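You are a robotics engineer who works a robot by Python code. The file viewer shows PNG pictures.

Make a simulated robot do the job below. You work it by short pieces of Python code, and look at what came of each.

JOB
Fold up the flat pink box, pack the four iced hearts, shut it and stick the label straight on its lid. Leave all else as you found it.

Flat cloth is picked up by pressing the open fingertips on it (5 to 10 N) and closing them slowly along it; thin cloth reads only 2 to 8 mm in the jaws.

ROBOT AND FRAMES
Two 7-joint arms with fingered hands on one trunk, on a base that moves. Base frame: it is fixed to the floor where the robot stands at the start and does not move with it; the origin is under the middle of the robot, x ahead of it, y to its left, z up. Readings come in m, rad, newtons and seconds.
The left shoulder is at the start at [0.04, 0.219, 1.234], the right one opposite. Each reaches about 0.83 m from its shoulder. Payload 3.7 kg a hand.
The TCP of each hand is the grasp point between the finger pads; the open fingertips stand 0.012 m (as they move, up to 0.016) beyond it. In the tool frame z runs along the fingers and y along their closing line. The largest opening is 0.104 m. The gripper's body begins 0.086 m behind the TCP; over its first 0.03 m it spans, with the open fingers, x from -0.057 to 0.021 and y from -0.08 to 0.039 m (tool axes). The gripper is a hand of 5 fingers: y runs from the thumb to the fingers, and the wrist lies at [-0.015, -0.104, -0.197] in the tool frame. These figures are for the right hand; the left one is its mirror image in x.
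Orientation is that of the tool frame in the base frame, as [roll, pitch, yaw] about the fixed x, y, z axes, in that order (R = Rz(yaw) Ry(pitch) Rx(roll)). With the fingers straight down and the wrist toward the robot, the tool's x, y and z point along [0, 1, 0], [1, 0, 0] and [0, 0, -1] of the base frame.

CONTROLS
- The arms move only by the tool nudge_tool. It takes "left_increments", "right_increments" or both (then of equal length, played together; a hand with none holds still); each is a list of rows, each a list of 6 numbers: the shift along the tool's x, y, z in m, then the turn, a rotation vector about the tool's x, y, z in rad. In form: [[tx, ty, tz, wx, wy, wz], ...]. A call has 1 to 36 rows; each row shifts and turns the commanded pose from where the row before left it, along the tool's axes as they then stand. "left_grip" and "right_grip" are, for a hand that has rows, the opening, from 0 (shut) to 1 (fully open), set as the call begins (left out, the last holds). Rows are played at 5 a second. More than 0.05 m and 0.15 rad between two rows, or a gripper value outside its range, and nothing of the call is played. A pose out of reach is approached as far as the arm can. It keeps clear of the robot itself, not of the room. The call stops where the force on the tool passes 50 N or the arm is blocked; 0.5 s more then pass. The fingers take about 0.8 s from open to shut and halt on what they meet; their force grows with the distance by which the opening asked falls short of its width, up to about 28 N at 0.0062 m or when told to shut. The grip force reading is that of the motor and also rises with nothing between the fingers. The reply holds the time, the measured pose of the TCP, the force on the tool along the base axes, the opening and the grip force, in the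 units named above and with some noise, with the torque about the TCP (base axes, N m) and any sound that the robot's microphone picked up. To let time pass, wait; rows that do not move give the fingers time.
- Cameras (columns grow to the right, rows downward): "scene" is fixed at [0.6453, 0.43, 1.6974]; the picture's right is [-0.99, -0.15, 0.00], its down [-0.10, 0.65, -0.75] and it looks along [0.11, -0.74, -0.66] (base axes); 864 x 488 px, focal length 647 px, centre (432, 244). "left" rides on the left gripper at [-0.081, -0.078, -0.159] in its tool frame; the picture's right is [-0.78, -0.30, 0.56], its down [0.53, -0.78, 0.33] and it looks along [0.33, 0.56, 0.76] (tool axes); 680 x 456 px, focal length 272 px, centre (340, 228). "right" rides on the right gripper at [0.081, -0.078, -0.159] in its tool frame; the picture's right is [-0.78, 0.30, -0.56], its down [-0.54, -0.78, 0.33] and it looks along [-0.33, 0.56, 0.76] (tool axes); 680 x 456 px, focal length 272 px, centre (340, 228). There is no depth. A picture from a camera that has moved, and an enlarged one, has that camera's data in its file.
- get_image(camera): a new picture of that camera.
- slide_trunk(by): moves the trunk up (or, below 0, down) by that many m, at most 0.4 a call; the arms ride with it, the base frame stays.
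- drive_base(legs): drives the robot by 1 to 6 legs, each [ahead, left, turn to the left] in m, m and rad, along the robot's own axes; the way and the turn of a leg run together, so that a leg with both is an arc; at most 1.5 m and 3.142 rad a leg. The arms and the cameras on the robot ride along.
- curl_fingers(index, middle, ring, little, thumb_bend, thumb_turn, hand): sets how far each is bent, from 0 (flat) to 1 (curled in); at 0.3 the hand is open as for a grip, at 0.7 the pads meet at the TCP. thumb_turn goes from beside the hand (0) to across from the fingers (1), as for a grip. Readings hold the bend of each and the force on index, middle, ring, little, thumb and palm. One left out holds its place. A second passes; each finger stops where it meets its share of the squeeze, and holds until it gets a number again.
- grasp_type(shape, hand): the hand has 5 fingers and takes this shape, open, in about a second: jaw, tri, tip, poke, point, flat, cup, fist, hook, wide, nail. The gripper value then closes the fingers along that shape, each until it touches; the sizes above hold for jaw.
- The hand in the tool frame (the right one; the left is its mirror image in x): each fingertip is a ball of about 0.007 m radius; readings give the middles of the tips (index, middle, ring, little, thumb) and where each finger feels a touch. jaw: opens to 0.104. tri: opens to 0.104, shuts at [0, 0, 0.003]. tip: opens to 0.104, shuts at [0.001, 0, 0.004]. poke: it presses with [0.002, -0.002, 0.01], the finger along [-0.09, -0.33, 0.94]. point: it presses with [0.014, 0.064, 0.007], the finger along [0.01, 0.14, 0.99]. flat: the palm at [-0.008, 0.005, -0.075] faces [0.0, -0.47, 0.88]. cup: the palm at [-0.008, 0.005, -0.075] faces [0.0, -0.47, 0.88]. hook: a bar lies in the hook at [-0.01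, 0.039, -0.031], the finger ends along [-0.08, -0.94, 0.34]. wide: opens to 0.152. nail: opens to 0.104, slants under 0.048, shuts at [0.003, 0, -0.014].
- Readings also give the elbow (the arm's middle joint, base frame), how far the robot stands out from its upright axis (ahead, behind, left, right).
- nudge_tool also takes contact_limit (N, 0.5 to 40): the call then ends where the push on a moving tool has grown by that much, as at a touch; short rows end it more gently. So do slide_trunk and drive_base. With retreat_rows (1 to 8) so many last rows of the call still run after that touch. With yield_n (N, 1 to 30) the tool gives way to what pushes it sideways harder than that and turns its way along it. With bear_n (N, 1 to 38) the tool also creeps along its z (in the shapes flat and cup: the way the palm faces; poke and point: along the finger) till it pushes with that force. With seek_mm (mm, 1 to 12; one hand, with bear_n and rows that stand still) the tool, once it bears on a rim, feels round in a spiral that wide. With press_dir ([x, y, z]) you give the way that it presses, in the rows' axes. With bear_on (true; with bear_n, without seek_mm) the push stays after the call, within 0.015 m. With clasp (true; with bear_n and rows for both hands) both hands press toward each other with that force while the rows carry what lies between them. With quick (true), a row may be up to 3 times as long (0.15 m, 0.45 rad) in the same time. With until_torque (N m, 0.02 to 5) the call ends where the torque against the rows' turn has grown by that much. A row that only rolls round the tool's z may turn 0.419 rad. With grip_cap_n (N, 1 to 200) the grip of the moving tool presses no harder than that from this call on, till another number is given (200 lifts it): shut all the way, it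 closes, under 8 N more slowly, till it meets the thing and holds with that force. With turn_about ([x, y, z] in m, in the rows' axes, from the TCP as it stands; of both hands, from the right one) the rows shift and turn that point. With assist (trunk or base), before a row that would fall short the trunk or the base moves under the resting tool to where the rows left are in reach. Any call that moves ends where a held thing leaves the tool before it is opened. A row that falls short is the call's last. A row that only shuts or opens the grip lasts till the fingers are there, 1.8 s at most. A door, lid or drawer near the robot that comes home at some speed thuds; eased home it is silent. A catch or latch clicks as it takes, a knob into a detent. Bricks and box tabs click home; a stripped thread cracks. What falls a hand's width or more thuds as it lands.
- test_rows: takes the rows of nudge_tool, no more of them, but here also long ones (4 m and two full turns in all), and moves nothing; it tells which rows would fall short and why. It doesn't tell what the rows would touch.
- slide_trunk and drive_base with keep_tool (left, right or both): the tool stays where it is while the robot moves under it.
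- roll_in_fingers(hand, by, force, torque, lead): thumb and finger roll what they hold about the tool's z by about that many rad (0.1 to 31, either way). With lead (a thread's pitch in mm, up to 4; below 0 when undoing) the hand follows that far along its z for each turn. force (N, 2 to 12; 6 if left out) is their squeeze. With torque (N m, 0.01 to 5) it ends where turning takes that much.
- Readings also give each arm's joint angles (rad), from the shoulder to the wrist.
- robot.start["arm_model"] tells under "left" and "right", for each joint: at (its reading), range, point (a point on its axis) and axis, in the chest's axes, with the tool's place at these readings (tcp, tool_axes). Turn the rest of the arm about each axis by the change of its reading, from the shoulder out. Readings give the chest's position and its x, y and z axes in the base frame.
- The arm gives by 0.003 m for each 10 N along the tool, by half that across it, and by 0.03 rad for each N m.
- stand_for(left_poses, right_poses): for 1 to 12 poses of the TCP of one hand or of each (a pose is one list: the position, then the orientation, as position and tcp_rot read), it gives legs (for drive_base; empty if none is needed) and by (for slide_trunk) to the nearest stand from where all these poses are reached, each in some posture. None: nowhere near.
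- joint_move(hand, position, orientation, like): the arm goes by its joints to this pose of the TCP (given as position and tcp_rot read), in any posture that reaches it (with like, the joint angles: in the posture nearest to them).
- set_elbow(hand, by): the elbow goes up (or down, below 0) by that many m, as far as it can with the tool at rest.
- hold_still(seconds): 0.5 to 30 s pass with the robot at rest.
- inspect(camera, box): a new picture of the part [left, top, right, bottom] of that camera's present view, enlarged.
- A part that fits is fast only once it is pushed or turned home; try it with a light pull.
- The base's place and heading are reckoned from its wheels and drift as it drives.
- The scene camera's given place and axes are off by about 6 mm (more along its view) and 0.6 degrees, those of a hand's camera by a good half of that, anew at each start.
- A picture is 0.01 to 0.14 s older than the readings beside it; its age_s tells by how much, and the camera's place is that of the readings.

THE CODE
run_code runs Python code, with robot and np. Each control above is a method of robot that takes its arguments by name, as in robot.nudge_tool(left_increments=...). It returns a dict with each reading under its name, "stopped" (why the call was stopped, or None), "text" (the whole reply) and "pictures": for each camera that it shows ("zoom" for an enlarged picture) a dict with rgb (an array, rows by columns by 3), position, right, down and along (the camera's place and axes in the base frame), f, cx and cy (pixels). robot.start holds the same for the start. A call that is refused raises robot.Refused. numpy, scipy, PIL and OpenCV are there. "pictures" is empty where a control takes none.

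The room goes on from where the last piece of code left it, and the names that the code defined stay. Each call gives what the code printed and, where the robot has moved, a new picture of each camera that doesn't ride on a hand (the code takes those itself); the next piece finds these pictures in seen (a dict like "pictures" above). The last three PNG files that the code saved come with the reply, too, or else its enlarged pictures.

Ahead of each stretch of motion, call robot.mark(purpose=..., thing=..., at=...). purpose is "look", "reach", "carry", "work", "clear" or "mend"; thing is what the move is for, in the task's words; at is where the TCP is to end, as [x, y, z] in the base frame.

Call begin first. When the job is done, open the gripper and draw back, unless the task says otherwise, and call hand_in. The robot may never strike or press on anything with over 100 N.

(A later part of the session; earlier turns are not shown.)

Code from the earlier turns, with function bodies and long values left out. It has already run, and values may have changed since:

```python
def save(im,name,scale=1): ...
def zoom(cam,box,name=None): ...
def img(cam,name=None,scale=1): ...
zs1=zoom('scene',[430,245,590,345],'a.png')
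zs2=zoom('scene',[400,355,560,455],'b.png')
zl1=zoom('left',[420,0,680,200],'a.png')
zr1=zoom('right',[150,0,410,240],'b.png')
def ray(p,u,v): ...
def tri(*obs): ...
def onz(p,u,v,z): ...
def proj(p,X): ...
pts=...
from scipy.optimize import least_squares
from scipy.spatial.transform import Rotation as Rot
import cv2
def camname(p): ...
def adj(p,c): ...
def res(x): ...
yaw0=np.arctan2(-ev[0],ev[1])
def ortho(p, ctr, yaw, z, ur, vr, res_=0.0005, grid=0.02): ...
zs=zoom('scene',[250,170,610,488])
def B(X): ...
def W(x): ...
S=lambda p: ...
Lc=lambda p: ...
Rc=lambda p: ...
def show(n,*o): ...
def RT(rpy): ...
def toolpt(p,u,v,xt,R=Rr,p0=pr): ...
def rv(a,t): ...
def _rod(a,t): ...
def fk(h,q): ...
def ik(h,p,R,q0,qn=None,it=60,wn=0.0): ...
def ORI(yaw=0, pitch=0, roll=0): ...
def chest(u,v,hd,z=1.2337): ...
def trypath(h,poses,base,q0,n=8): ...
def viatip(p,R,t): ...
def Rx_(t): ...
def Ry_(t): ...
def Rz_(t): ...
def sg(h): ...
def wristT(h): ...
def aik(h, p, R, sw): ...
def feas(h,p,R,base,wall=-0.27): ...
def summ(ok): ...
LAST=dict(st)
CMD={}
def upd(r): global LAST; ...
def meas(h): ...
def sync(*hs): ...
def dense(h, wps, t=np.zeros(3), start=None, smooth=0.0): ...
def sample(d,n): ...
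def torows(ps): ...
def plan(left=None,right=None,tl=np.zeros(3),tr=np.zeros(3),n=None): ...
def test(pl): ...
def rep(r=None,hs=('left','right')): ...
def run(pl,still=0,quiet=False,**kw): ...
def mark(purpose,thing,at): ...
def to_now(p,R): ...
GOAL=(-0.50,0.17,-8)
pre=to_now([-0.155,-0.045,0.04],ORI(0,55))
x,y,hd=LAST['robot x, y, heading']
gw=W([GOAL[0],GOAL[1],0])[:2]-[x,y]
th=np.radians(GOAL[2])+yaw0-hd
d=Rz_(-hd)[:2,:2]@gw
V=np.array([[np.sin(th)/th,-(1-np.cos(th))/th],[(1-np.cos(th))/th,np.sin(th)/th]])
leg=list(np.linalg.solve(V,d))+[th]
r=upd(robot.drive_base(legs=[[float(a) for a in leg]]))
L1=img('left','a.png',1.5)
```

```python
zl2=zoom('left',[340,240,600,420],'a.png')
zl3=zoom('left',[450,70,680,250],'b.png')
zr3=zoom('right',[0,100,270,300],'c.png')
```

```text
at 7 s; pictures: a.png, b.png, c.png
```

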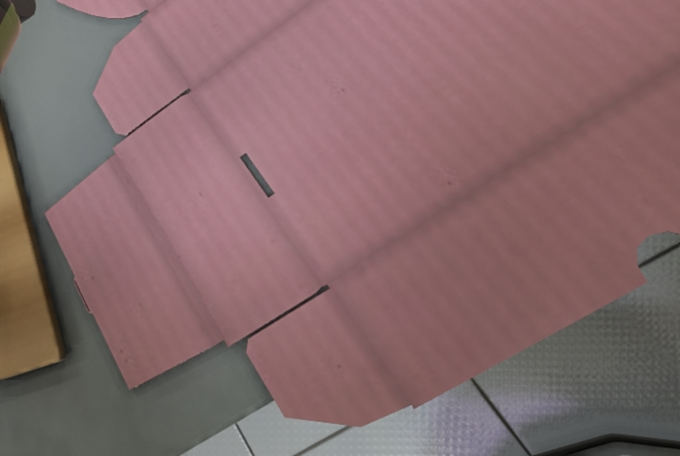

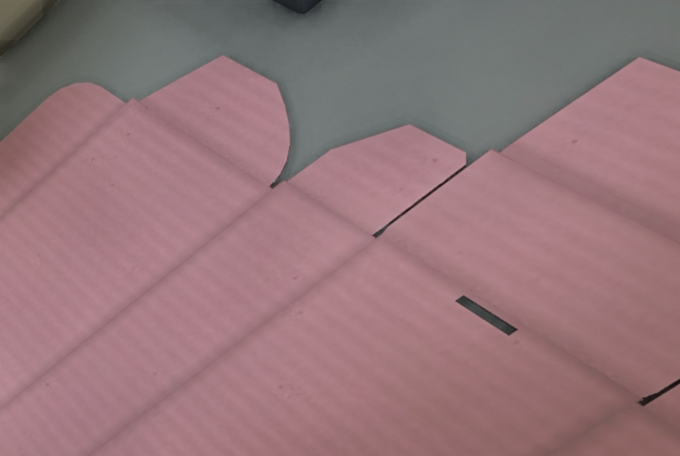

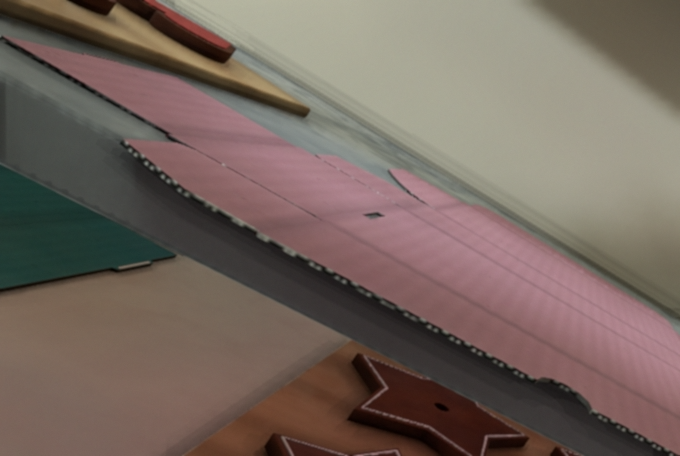

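```python
def adjc(p,c,drift=None):
    q=dict(p);M=np.c_[p['right'],p['down'],p['along']].astype(float)
    U_,_,V_=np.linalg.svd(M);M=U_@V_
    pos=np.array(p['position'])+M@c[:3];M=M@Rot.from_rotvec(c[3:6]).as_matrix()
    if drift is not None:
        Q=Rz_(drift[2]);pv=np.array([0.2137,-0.0047,0]);pos=pv+Q@(pos-pv)+np.r_[drift[:2],0];M=Q@M
    q['position']=pos;q['right'],q['down'],q['along']=M.T
    return q
obs={k:[(camname(p),0,p,u,v) for p,u,v in o] for k,o in pts.items()}
def add(k,cam,ep,p,u,v): obs.setdefault(k,[]).append((cam,ep,p,u,v))
for k,u,v in [('slotL',257,175),('FL',327,287),('BL',189,90),('inLf',132,389),('inLb',45,214),('lidL',147,12),('earFLtip',284,416),('notchL',646,285),('frontL',415,407)]: add(k,1,1,zl2,u,v)
for k,u,v in [('slotR',487,315),('FR',641,403),('BR',375,236),('dustR',224,55),('inRb',639,57),('earBRtip',409,124)]: add(k,1,1,zl3,u,v)
for k,u,v in [('slotL',374,215),('inLf',3,37),('earFLtip',124,141),('notchL',533,378),('frontL',258,233)]: add(k,2,1,zr3,u,v)
add('earFLtip',0,0,zs2,579,347);add('notchL',0,0,zs2,763,46);add('frontL',0,0,zs2,677,254);add('inRb',0,0,zs1,434,65);add('earBRtip',0,0,zs1,294,129)
add('earFLtip',1,0,zl1,272,401);add('notchL',1,0,zl1,658,310);add('earFLtip',2,0,zr1,144,92)
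keys=list(obs)
def res(x,det=False):
    C=x[:18].reshape(3,6);dr=x[18:21];z=x[21];P=x[22:].reshape(-1,2);r=[]
    for k,xy in zip(keys,P):
        X=np.r_[xy,z]
        for cam,ep,p,u,v in obs[k]:
            q=adjc(p,C[cam],dr if ep==0 else None);e=(proj(q,X)[0]-[u,v])
            if det: print(k,cam,ep,np.round(e,1))
            r+=list(e/1.7)
    for i,s_ in enumerate([1,0.55,0.55]):
        r+=list(C[i,:3]/(0.004*s_))+list(C[i,3:]/(0.006*s_))
    r+=list(dr/[0.01,0.01,0.02])
    return np.array(r)
x0=np.r_[np.zeros(21),0.822,np.concatenate([onz(*obs[k][0][2:],0.822)[:2] for k in keys])]
s2=least_squares(res,x0);print(s2.cost,len(s2.fun));res(s2.x,True)
print(s2.x[:18].reshape(3,6),s2.x[18:22])
print(np.sqrt(np.diag(np.linalg.inv(s2.jac.T@s2.jac)))[18:26])
PB={k:xy for k,xy in zip(keys,s2.x[22:].reshape(-1,2))}
for k in PB: print(k,B(np.r_[PB[k],s2.x[21]])*1000)
```

```text
14.367544486055147 135
slotL 0 0 [-0.1  0. ]
slotL 1 0 [0.7 0.1]
slotL 2 0 [ 0.8 -0.3]
slotL 1 1 [-0.2 -0.1]
slotL 2 1 [-1.2  0.8]
slotR 0 0 [0.8 0.2]
slotR 2 0 [-0.2  0.1]
slotR 1 1 [-0.6 -0.6]
FL 0 0 [0.8 0.4]
FL 1 0 [ 0.5 -0.5]
FL 2 0 [ 0.7 -0.5]
FL 1 1 [-0.8 -0. ]
BL 0 0 [ 0.2 -0.5]
BL 1 0 [-0.7  0.6]
BL 2 0 [0.3 0.2]
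BL 1 1 [ 0.  -0.1]
FR 0 0 [-0.6  0.4]
FR 2 0 [-0.1 -1.3]
FR 1 1 [ 0.7 -0.2]
BR 0 0 [-0.2  0.2]
BR 2 0 [-1.3 -1.3]
BR 1 1 [ 0.6 -0.7]
inLf 0 0 [-0.1  0.7]
inLf 1 0 [1.4 0.6]
inLf 2 0 [0.3 0.1]
inLf 1 1 [-1.8  0.9]
inLf 2 1 [0.4 1. ]
inLb 0 0 [-0.  -0.6]
inLb 1 0 [-0.2  0.7]
inLb 2 0 [-0.7 -0.6]
inLb 1 1 [ 0.1 -0.3]
lidL 0 0 [0.1 0.2]
lidL 1 0 [-0.4  0.3]
lidL 2 0 [0.6 0.7]
lidL 1 1 [ 0.  -0.1]
dustL 0 0 [-0.3  0.1]
dustL 1 0 [ 0.5 -0.1]
dustL 2 0 [-0.5 -0. ]
dustR 0 0 [ 0.3 -0.4]
dustR 2 0 [0.1 2. ]
dustR 1 1 [-0.9  0.4]
earFLtip 1 1 [0.6 1. ]
earFLtip 2 1 [ 0.1 -0.4]
earFLtip 0 0 [-1.2 -0.1]
earFLtip 1 0 [0.5 0.4]
earFLtip 2 0 [0.4 0.1]
notchL 1 1 [ 0.6 -1.6]
notchL 2 1 [-0.4  0.5]
notchL 0 0 [1.1 0.9]
notchL 1 0 [-0.9 -0.3]
frontL 1 1 [-0.4  0.8]
frontL 2 1 [ 0.1 -1.2]
frontL 0 0 [ 0.2 -1.6]
inRb 1 1 [0.2 0.1]
inRb 0 0 [-0.3  0.1]
earBRtip 1 1 [0.4 0.3]
earBRtip 0 0 [-0.5  0. ]
[[ 0.0013  0.0004  0.0001 -0.0043  0.0039  0.0038]
 [ 0.0007  0.0014 -0.0046 -0.0059  0.0017  0.0005]
 [-0.0018 -0.0009  0.0021 -0.0016 -0.0003  0.0016]] [-0.0013  0.0021 -0.0053  0.8217]
[0.0012 0.0015 0.0028 0.0012 0.0013 0.0016 0.0012 0.0017]
slotL [ -3.9693 100.5114  -1.1517]
slotR [  -5.1813 -102.7171   -1.1517]
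FL [-56.323  104.3034  -1.1517]
BL [ 48.3089 103.4715  -1.1517]
FR [ -57.5262 -105.2201   -1.1517]
BR [  47.1894 -105.9352   -1.1517]
inLf [-49.4101 208.4958  -1.1517]
inLb [ 42.0002 208.1194  -1.1517]
lidL [98.1759 97.3798 -1.1517]
dustL [177.7103 137.1395  -1.1517]
dustR [ 176.1106 -141.6272   -1.1517]
earFLtip [-87.2438 150.0701  -1.1517]
notchL [-105.8646   11.2808   -1.1517]
frontL [-104.8152  103.3144   -1.1517]
inRb [  40.0421 -210.7978   -1.1517]
earBRtip [  78.2326 -152.0687   -1.1517]
at 7 s; pictures: none, as the robot has not moved
```

```python
CC=s2.x[:18].reshape(3,6).copy();DR=s2.x[18:21].copy();ZB=s2.x[21]
ctr=(PB['FL']+PB['BL']+PB['FR']+PB['BR'])/4
ev=(PB['FL']+PB['BL']-PB['FR']-PB['BR'])+2*(PB['inLb']-PB['inRb']);ev/=np.linalg.norm(ev)
yaw0=np.arctan2(-ev[0],ev[1]);Rb=Rz_(yaw0);OB=np.r_[ctr,ZB];print(OB,np.degrees(yaw0))
S=lambda p:adjc(p,CC[0],DR);Lc=lambda p:adjc(p,CC[1]);Rc=lambda p:adjc(p,CC[2])
Lc0=lambda p:adjc(p,CC[1],DR);Rc0=lambda p:adjc(p,CC[2],DR)
sync();rep()
def bz(p,u,v,z=0): return B(onz(p,u,v,ZB+z))
print('edge',bz(Lc(zl2),182,455,-0.002),bz(Lc(zl2),272,402,-0.002),bz(S(zs2),560,347,-0.002),bz(S(zs1),692,250,-0.002))
save(ortho(S(zs),ctr,yaw0,ZB,(-0.12,0.26),(-0.22,0.24),0.00035,0.01),'a.png')
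save(ortho(Lc(zl2),ctr,yaw0,ZB,(-0.11,0.11),(0.0,0.23),0.0002,0.01),'b.png')
```

```text
[ 0.6412 -0.3101  0.8217] -16.880454645894012
left tcp [0.0154 0.1093 0.1816] err [0. 0. 0.] 0.000 F [ 0.4 -0.4  0.1] w 0.0 ff [0.0, 0.1, 0.0, 0.0, 0.0, 0.1]
    q [1.148, 0.307, -1.164, 1.775, 0.585, -1.691, 1.182] elbow [-0.136  0.416  0.293]
right tcp [-0.155  -0.0483  0.0431] err [0. 0. 0.] 0.000 F [ 0.2  0.5 -0.5] w 0.0728 ff [0.0, 0.0, 0.0, 0.0, 0.0, 0.0]
    q [-0.614, 0.199, -0.171, 2.021, 0.485, 0.244, -0.415] elbow [-0.661 -0.09   0.144]
edge [-0.077   0.2011 -0.002 ] [-0.0769  0.1526 -0.002 ] [-0.078   0.1516 -0.002 ] [-0.079  -0.1553 -0.002 ]
at 7 s; pictures: a.png, b.png
```

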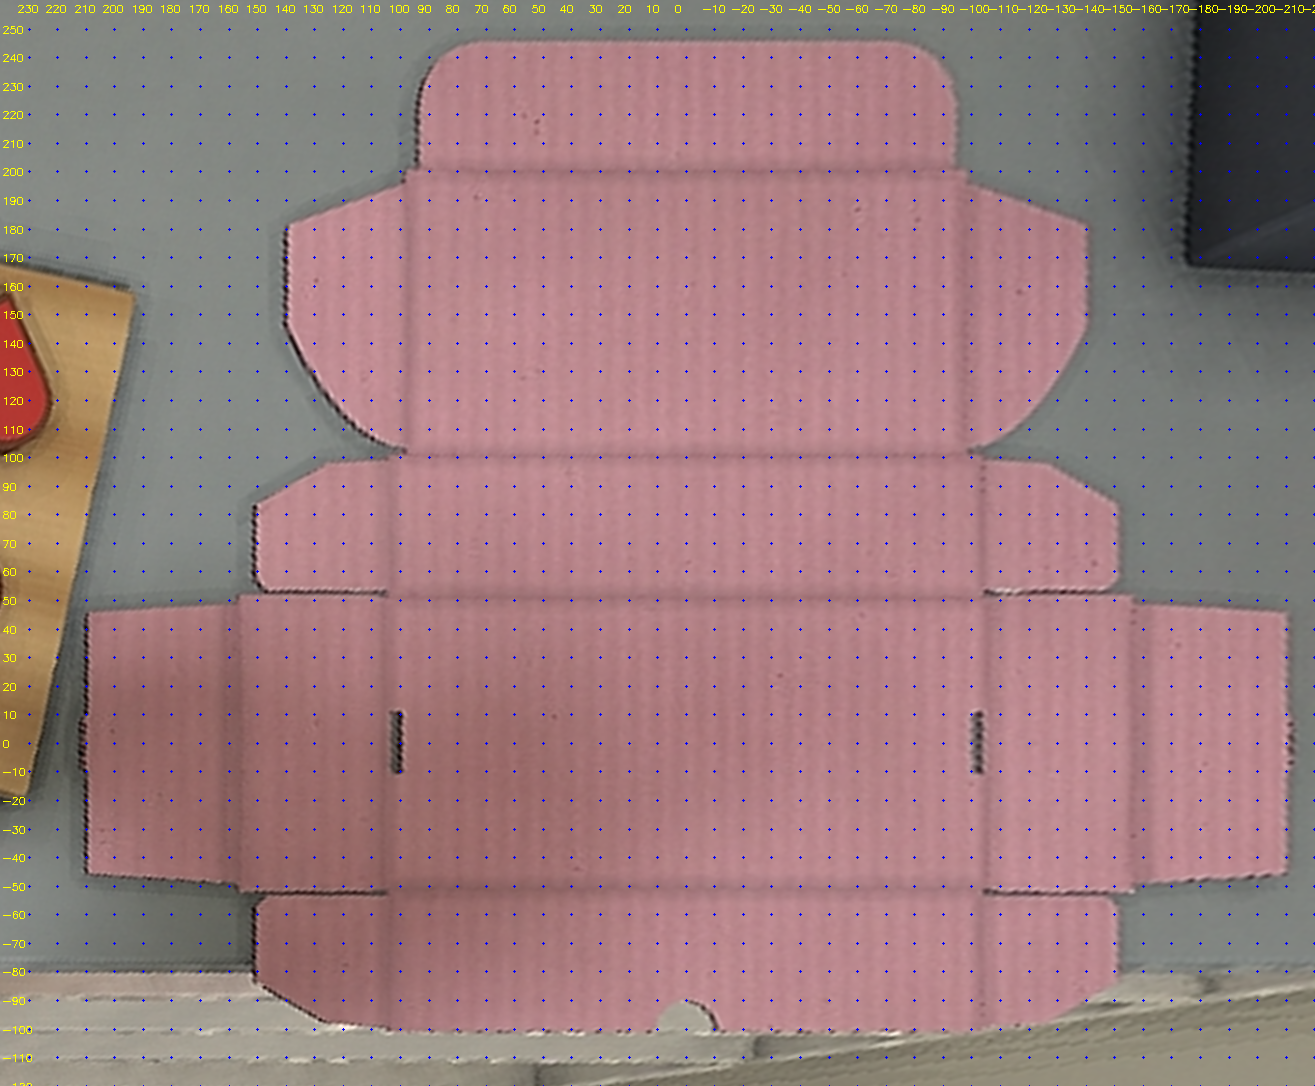

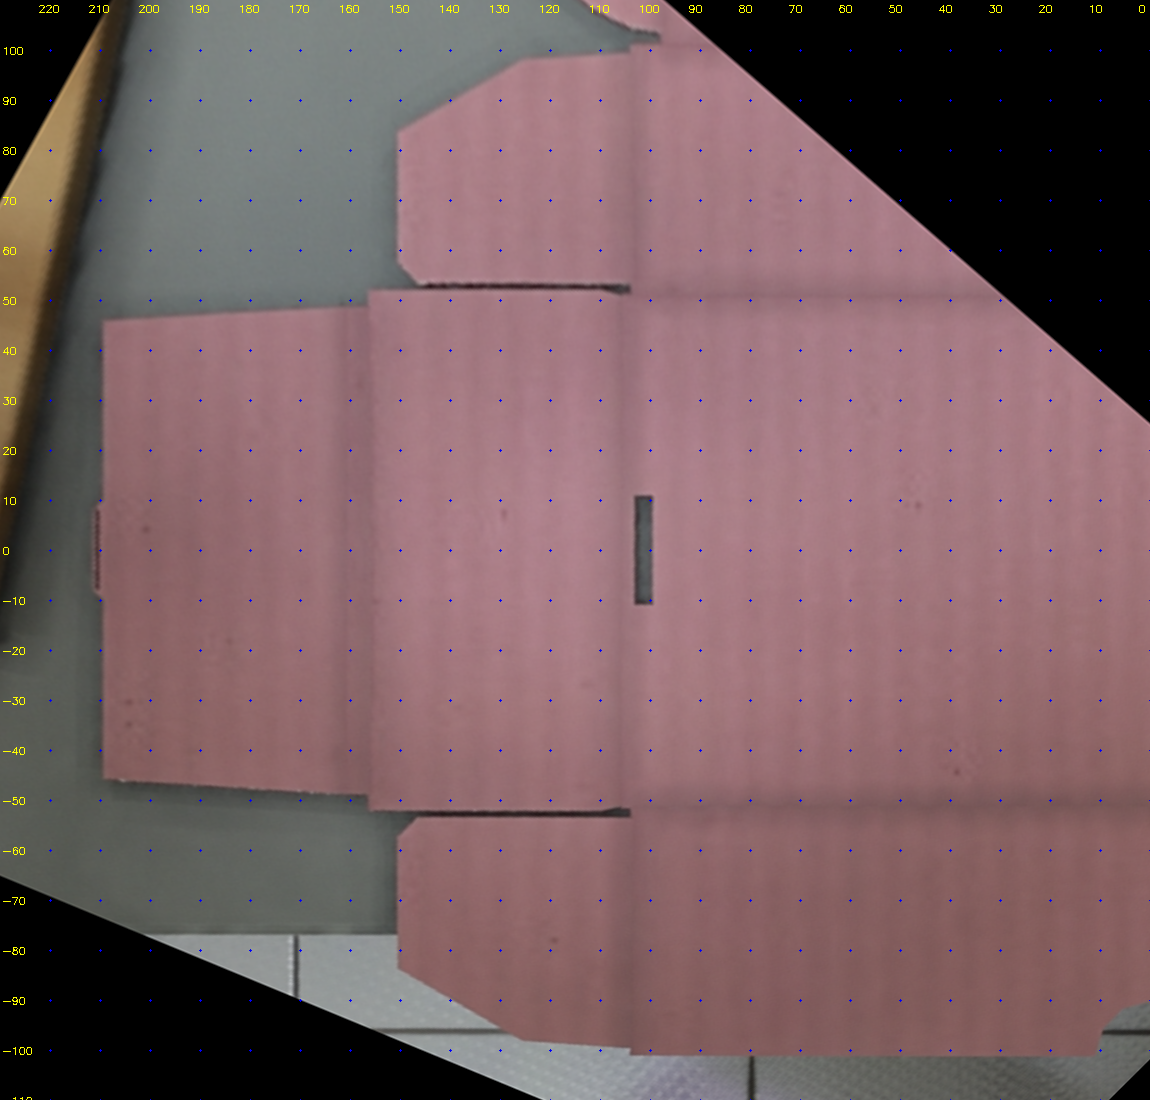

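```python
# box model
T=0.0016
def panels(a,pose=(0,0,0),tilt=0,dz=0):
    """a: dict of fold angles in degrees. returns name -> 3D polygon (inner face) in box frame"""
    g=lambda k:np.radians(a.get(k,0));out={}
    def H(o,ex,ey,ang,parent):  # child frame: ex along the crease, ey outward; folds toward +z
        M=np.eye(4);ex=np.array(ex,float);ey=np.array(ey,float);ez=np.array([0,0,1.])
        M[:3,0]=ex;M[:3,1]=ey*np.cos(ang)+ez*np.sin(ang);M[:3,2]=-ey*np.sin(ang)+ez*np.cos(ang);M[:3,3]=np.array(o)/1000;return parent@M
    def put(n,M,poly): P=np.c_[np.array(poly)/1000,np.zeros(len(poly)),np.ones(len(poly))];out[n]=(P@M.T)[:,:3];FR[n]=M
    FR={}
    M0=np.eye(4);M0[:3,:3]=Rz_(np.radians(pose[2]))@Ry_(np.radians(tilt));M0[:3,3]=[pose[0],pose[1],dz-T/2]
    put('base',M0,[(-50.5,-105.5),(50.5,-105.5),(50.5,105.5),(-50.5,105.5)])
    for n,s_ in(('F',-1),('B',1)):
        M=H((50.5*s_,0,0),(0,1,0),(s_,0,0),g(n),M0);put(n,M,[(-103.5,0),(103.5,0),(103.5,50.5),(-103.5,50.5)])
        for m,t in(('L',1),('R',-1)):
            E=H((103.5*t,0,0),(0,1,0),(t,0,0),g('e'+n+m),M);put('e'+n+m,E,[(2.5,0),(2.5,43),(7,47),(33,47),(47.5,21.5),(49,0)])
        if n=='B':
            Ld=H((0,50.5,0),(1,0,0),(0,1,0),g('lid'),M);put('lid',Ld,[(-97,0),(97,0),(97,99.5),(-97,99.5)])
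            Tk=H((0,99.5,0),(1,0,0),(0,1,0),g('tuck'),Ld);put('tuck',Tk,[(-94,0),(94,0),(94,25),(88,39),(74,45.5),(-74,45.5),(-88,39),(-94,25)])
            for m,t in(('L',1),('R',-1)):
                D=H((97*t,0,0),(0,1,0),(t,0,0),g('d'+m),Ld);put('d'+m,D,[(2,0),(5,11),(13,21),(28,33),(46,43),(81,43),(95,0)])
    for m,t in(('L',1),('R',-1)):
        O=H((0,105.5*t,0),(1,0,0),(0,t,0),g('o'+m),M0);put('o'+m,O,[(-52,0),(52,0),(52,50.5),(-52,50.5)])
        Sp=H((0,50.5,0),(1,0,0),(0,1,0),g('i'+m)/2,O)
        I=H((0,5,0),(1,0,0),(0,1,0),g('i'+m)/2,Sp);put('i'+m,I,[(-49,0),(49,0),(46,48.3),(-46,48.3)])
    out['_']=FR
    return out
def overlay(p,pn,name=None,scale=1.5,extra=None,only=None):
    im=cv2.resize(np.ascontiguousarray(p['rgb']),None,fx=scale,fy=scale,interpolation=cv2.INTER_CUBIC)
    for k,P in pn.items():
        if k=='_' or (only and k not in only): continue
        Wp=W(P)
        if ((Wp-p['position'])@p['along']).min()<0.02: continue
        uv=proj(p,Wp)*scale-0.5;cv2.polylines(im,[np.round(uv*8).astype(np.int32)],True,(0,255,255),1,cv2.LINE_AA,3)
    if extra is not None:
        for uv in proj(p,W(np.atleast_2d(extra)))*scale: cv2.circle(im,(int(uv[0]),int(uv[1])),3,(255,255,0),-1)
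    if name: save(im,name)
    return im
def tips(h):
    p,R=meas(h);return p+np.array(LAST[h+'_fingertips'])@R.T
r=upd(robot.curl_fingers(hand='left',index=0.1))
print(LAST['left_bend'],LAST['left_fingertips'])
L2=img('left');overlay(Lc(L2),panels({}),'a.png',extra=tips('left'))
zi=zoom('scene',[400,230,540,330],'b.png')
```

```text
[0.1, 1.0, 1.0, 1.0, 0.98, 0.87] [[-0.0105, 0.0849, -0.0134], [0.0105, -0.0083, -0.0573], [0.0247, -0.0101, -0.0622], [0.0374, -0.01, -0.0676], [-0.018, 0.0308, -0.0268]]
at 9 s; pictures: scene, a.png, b.png
```

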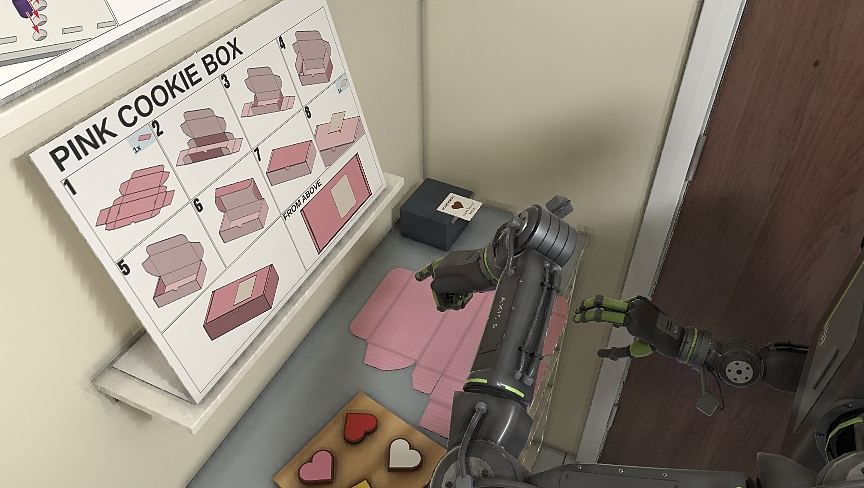

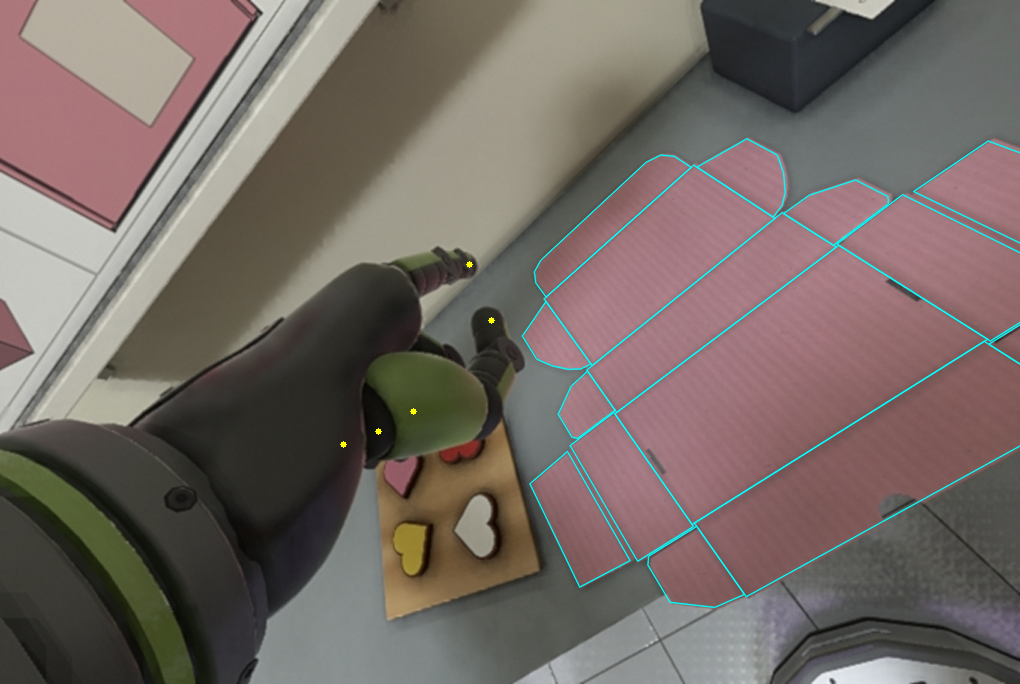

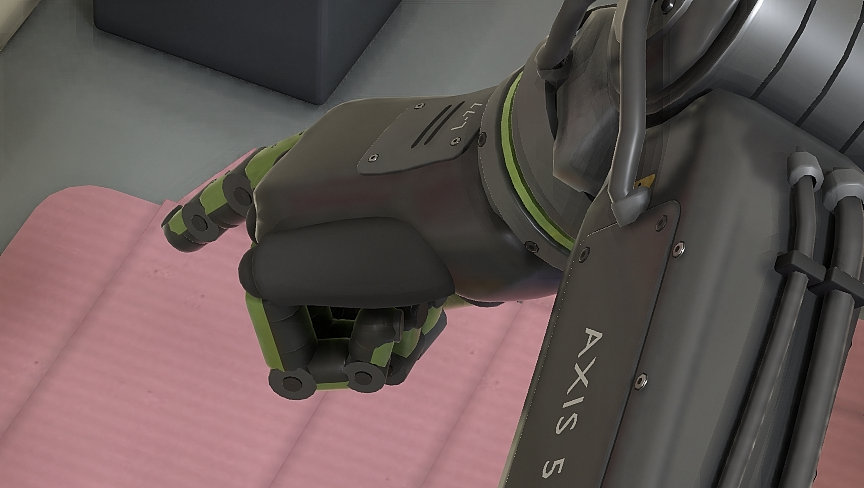

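```python
rep();print(LAST['robot x, y, heading'])
print(L1['position'],L1['along'],zl2['position'],zl2['along'],L2['position'],L2['along'])
zl4=zoom('left',[340,240,600,420]);overlay(Lc(zl4),panels({}),'a.png')
zr4=zoom('right',[0,100,400,380]);overlay(Rc(zr4),panels({}),'b.png')
save(ortho(Lc(zl4),ctr,yaw0,ZB,(-0.11,0.11),(0.0,0.23),0.0002,0.01),'c.png')
```

```text
left tcp [0.0129 0.1101 0.1829] err [-2.4  0.8  1.3] 0.002 F [-0.2 -0.5 -0.3] w 0.042 ff [0.1, 0.1, 0.1, 0.0, 0.0, 0.1]
    q [1.148, 0.309, -1.164, 1.782, 0.586, -1.695, 1.183] elbow [-0.134  0.416  0.294]
right tcp [-0.1547 -0.0475  0.0432] err [0.3 0.8 0.1] 0.002 F [0.4 0.  0.3] w 0.0728 ff [0.1, 0.0, 0.0, 0.0, 0.0, 0.1]
    q [-0.616, 0.197, -0.171, 2.023, 0.485, 0.244, -0.415] elbow [-0.661 -0.09   0.144]
[0.2137, -0.0047, -0.445]
[ 0.5831 -0.2494  1.1618] [ 0.6442  0.0692 -0.7617] [ 0.5831 -0.2494  1.1618] [ 0.6442  0.0692 -0.7617] [ 0.5806 -0.2488  1.1638] [ 0.6434  0.0691 -0.7623]
at 9 s; pictures: a.png, b.png, c.png
```

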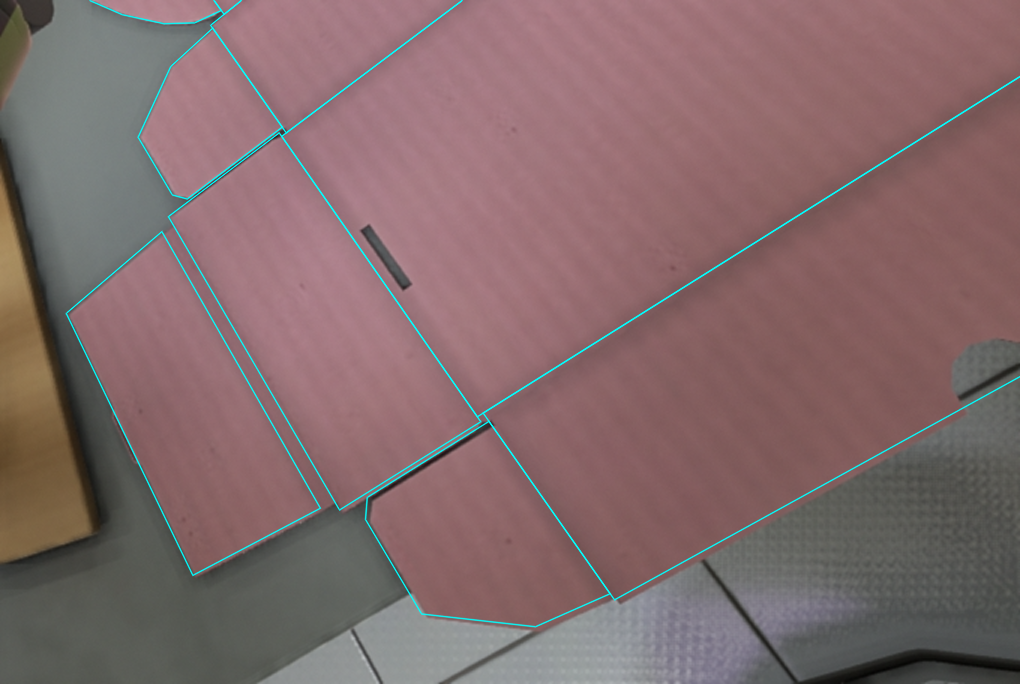

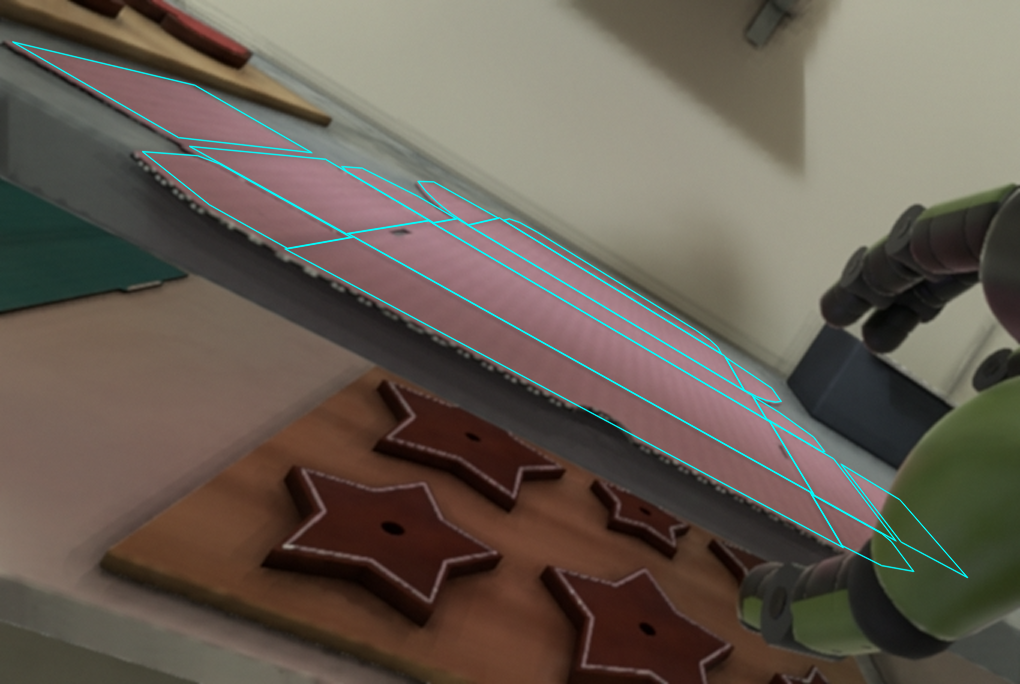

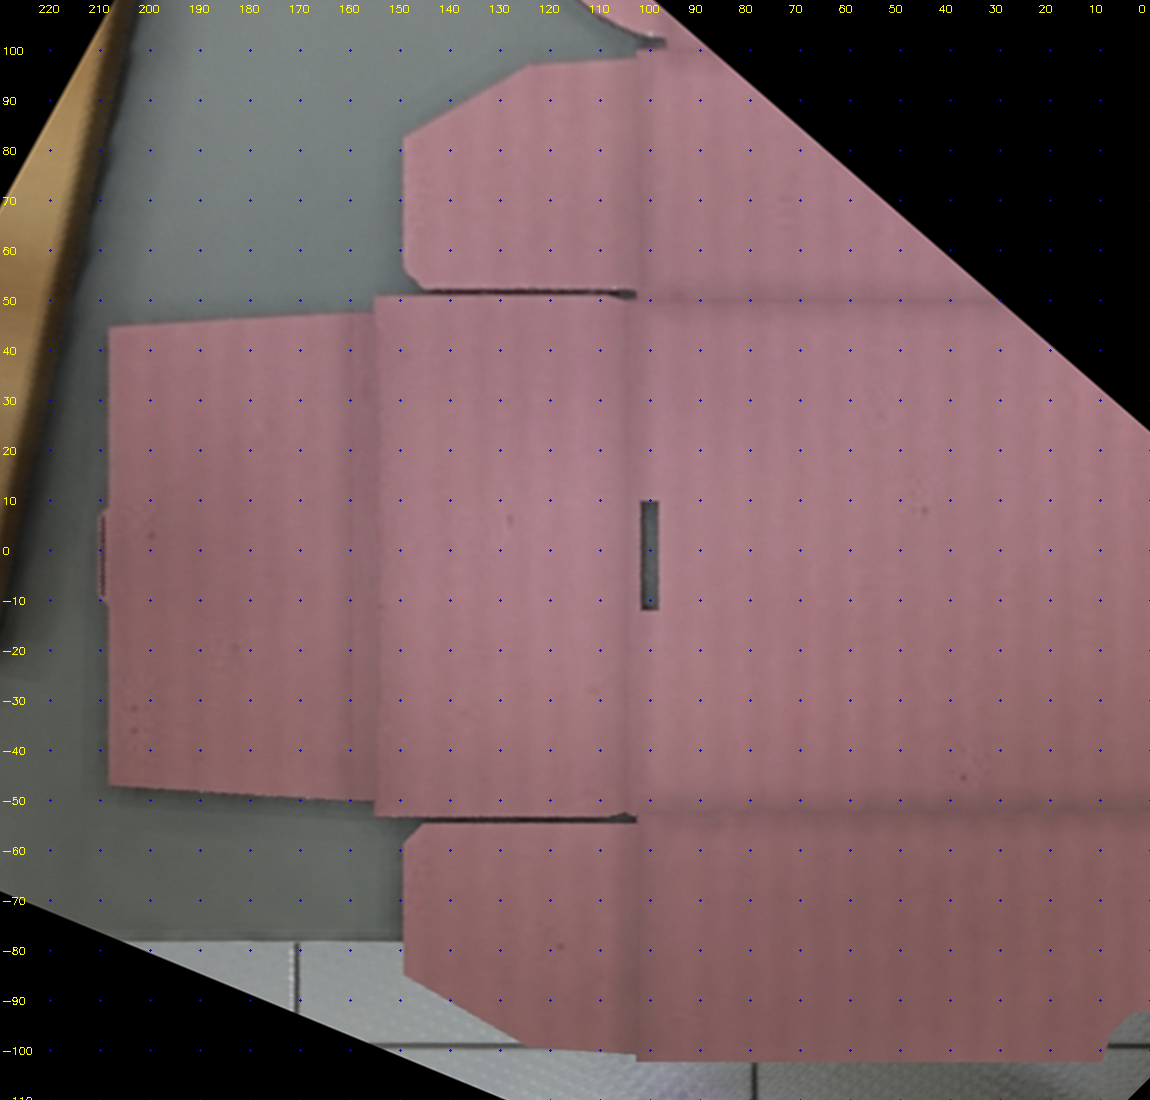

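```python
dW=Rb@np.array([-0.001,-0.001,0]);OB=OB+dW;ctr=OB[:2].copy();DR[:2]+=dW[:2];sync()
TL=np.array([-0.0105,0.0849,-0.0134]);TR=TL*[-1,1,1]
pl=plan(right=[([-0.125,-0.035,0.002],ORI(0,73)),([-0.0895,-0.035,0.0],ORI(0,76),0.012)],left=[([0.11,0.18,0.06],ORI(-70,-10))],tl=TL)
r=test(pl)
if 'short' not in r['text']:
    mark('reach','front wall of the flat pink box',[-0.0895,-0.035,0])
    r=run(pl,right_grip=0.35)
    print(tips('right'),tips('left')[0])
    R2=img('right');overlay(Rc(R2),panels({}),'a.png',extra=tips('right'))
    L2=img('left');overlay(Lc(L2),panels({}),'b.png',extra=tips('left'))
```

```text
rows 9 TEST: every row is in reach
left fingertips at the last pose, as now bent (base frame): [[0.799, -0.17, 0.882], [0.814, -0.085, 0.941], [0.829, -0.083, 0.946], [0.841, -0.084, 0.951], [0.788, -0.12, 0.905]]
right fingertips at the last pose, as now bent (base frame): [[0.56, -0.314, 0.862], [0.555, -0.33, 0.863], [0.484, -0.326, 0.828], [0.474, -0.334, 0.828], [0.536, -0.316, 0.778]]
extra {"left joints allow a turn about the tool's z of": [0.698, -2.793], "right joints allow a turn about the tool's z of": [1.047, -4.538]}
left tcp [0.092  0.2645 0.0618] err [1.5 0.1 0.2] 0.007 F [-0.2  1.3  0.7] w 0.042 ff [0.0, 0.0, 0.1, 0.1, 0.0, 0.1]
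    q [1.07, 0.585, -1.122, 1.203, 1.4, -1.157, -0.609] elbow [-0.162  0.505  0.288]
right tcp [-0.0892 -0.0348 -0.0003] err [ 0.3  0.2 -0.3] 0.005 F [-0.7  0.4 -0.8] w 0.0372 ff [0.0, 0.1, 0.0, 0.0, 0.0, 0.1]
    q [-0.236, 0.201, -0.374, 1.367, 0.361, 0.922, -0.243] elbow [-0.549 -0.1    0.104]
[[-0.0799 -0.0257  0.0228]
 [-0.0789 -0.044   0.023 ]
 [-0.1445 -0.0598  0.0067]
 [-0.1506 -0.071   0.007 ]
 [-0.0922 -0.0349 -0.0268]] [0.1113 0.1801 0.0608]
at 11 s; pictures: scene, a.png, b.png
```

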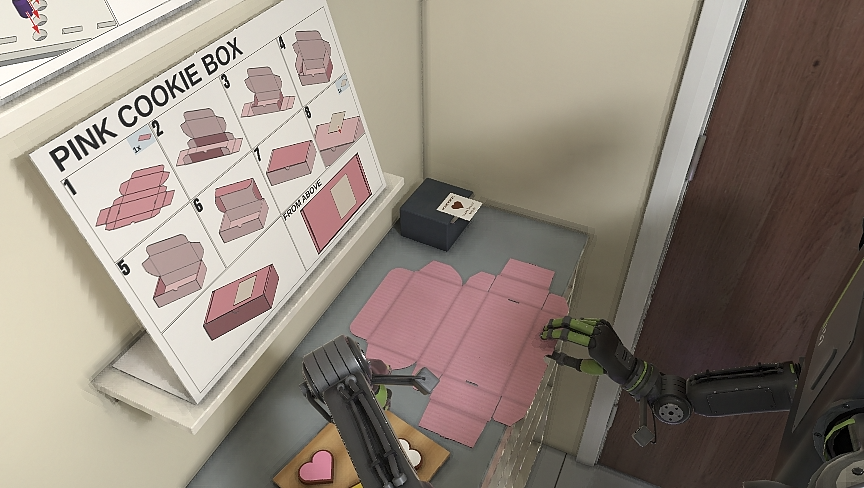

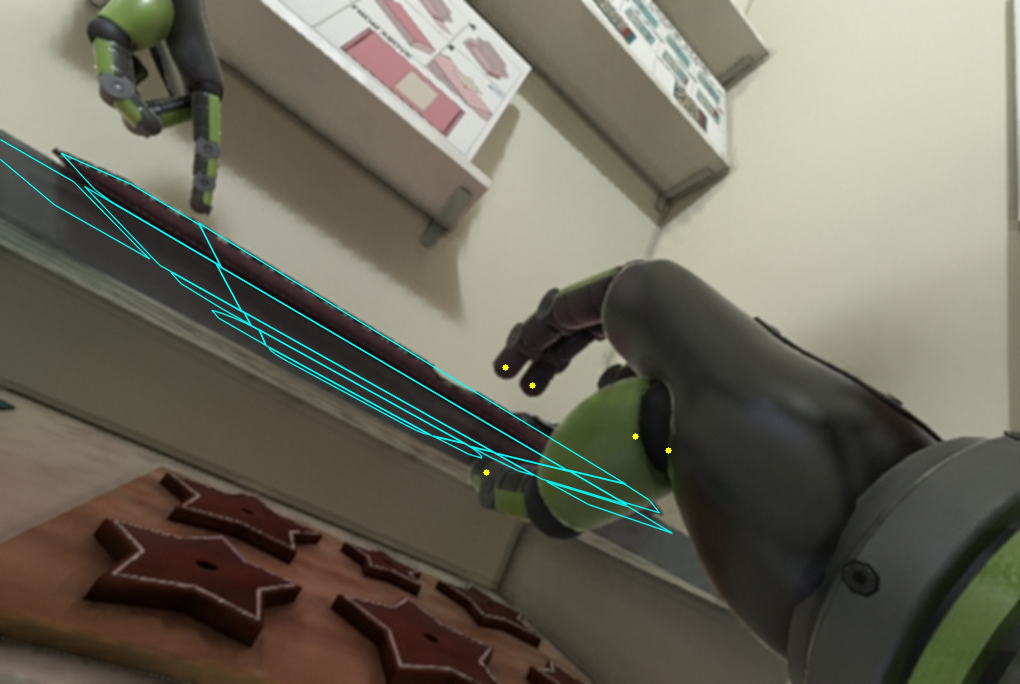

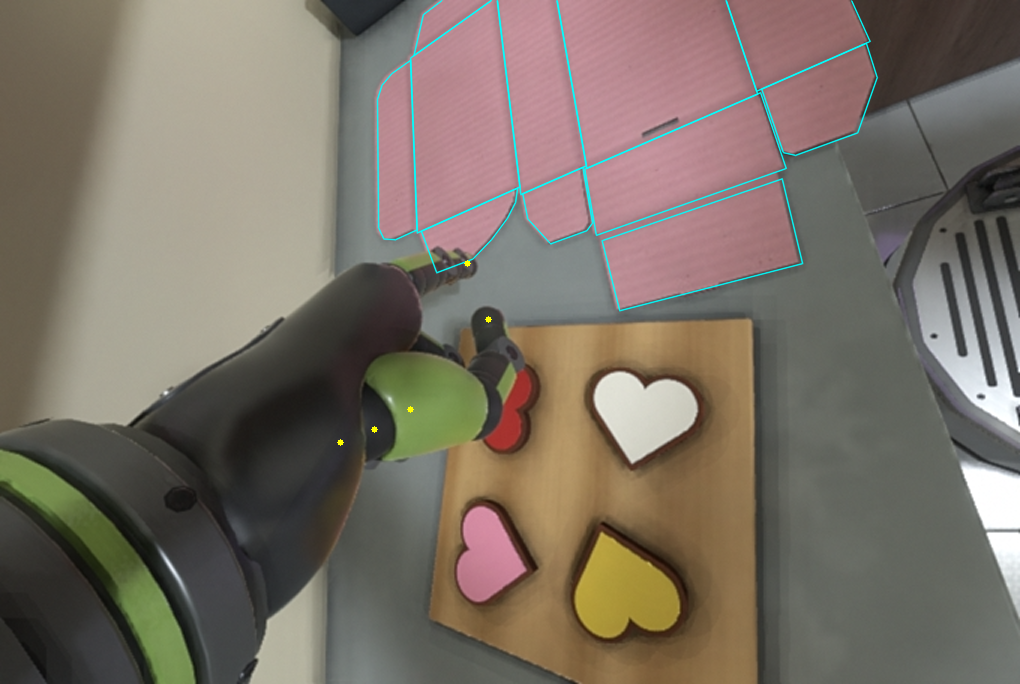

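```python
zH2=zoom('left',[270,190,530,456]);LH2=L2
def still(h,n): return {h:[CMD[h]]*(n+1)}
r=run(still('right',4),right_grip=0.0,grip_cap_n=16)
print(LAST['right_grasp_force'],tips('right'))
mark('work','flat pink box: lift it by the front wall',[-0.135,-0.035,0.075])
if LAST['right_grasp_force']>3:
    r=run(plan(right=[([-0.098,-0.035,0.03],ORI(0,78),0.012),([-0.135,-0.035,0.075],ORI(0,82),0.015)]))
print(LAST['right_grasp_force'],tips('right'))
L2=img('left','b.png',1.5);R2=img('right','c.png',1.5)
za=zoom('scene',[340,240,640,470],'a.png')
```

```text
extra {'left_mean force': [-0.04, 0.0, -0.09], 'right_mean force': [0.25, -0.03, 1.5], 'right_touch': [[0.0098, 0.0, 0.0046], [-0.0101, 0.0001, 0.0042], None, None, [0.0014, -0.0038, -0.0002]], "right joints allow a turn about the tool's z of": [1.047, -4.538]}
right tcp [-0.0905 -0.0353  0.0016] err [-1.  -0.3  1.6] 0.006 F [1.4 1.2 3.5] w 0.0053 ff [7.5, 5.8, 0.1, 0.0, 9.8, 0.0]
    q [-0.234, 0.201, -0.374, 1.368, 0.361, 0.922, -0.243] elbow [-0.551 -0.102  0.104]
16.2 [[-0.0865 -0.0268  0.0048]
 [-0.0869 -0.045   0.0049]
 [-0.1532 -0.0582  0.0093]
 [-0.1598 -0.0706  0.0108]
 [-0.0925 -0.0346 -0.007 ]]
extra {'right_touch': [[0.0066, -0.0024, 0.0031], [-0.0052, -0.002, 0.003], None, None, [0.0014, -0.0041, 0.0015]], "right joints allow a turn about the tool's z of": [1.047, -4.712]}
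right tcp [-0.1359 -0.0348  0.077 ] err [-0.9  0.2  2. ] 0.005 F [-0.5  0.6 -0.2] w 0.0 ff [5.8, 7.1, 0.0, 0.0, 13.1, 0.0]
    q [-0.421, 0.255, -0.337, 1.689, 0.354, 0.899, -0.286] elbow [-0.605 -0.11   0.121]
16.1 [[-0.1315 -0.0281  0.079 ]
 [-0.1309 -0.0413  0.0798]
 [-0.2014 -0.0586  0.0816]
 [-0.2079 -0.0716  0.0823]
 [-0.1352 -0.0332  0.0681]]
at 16 s; pictures: scene, b.png, c.png, a.png
```

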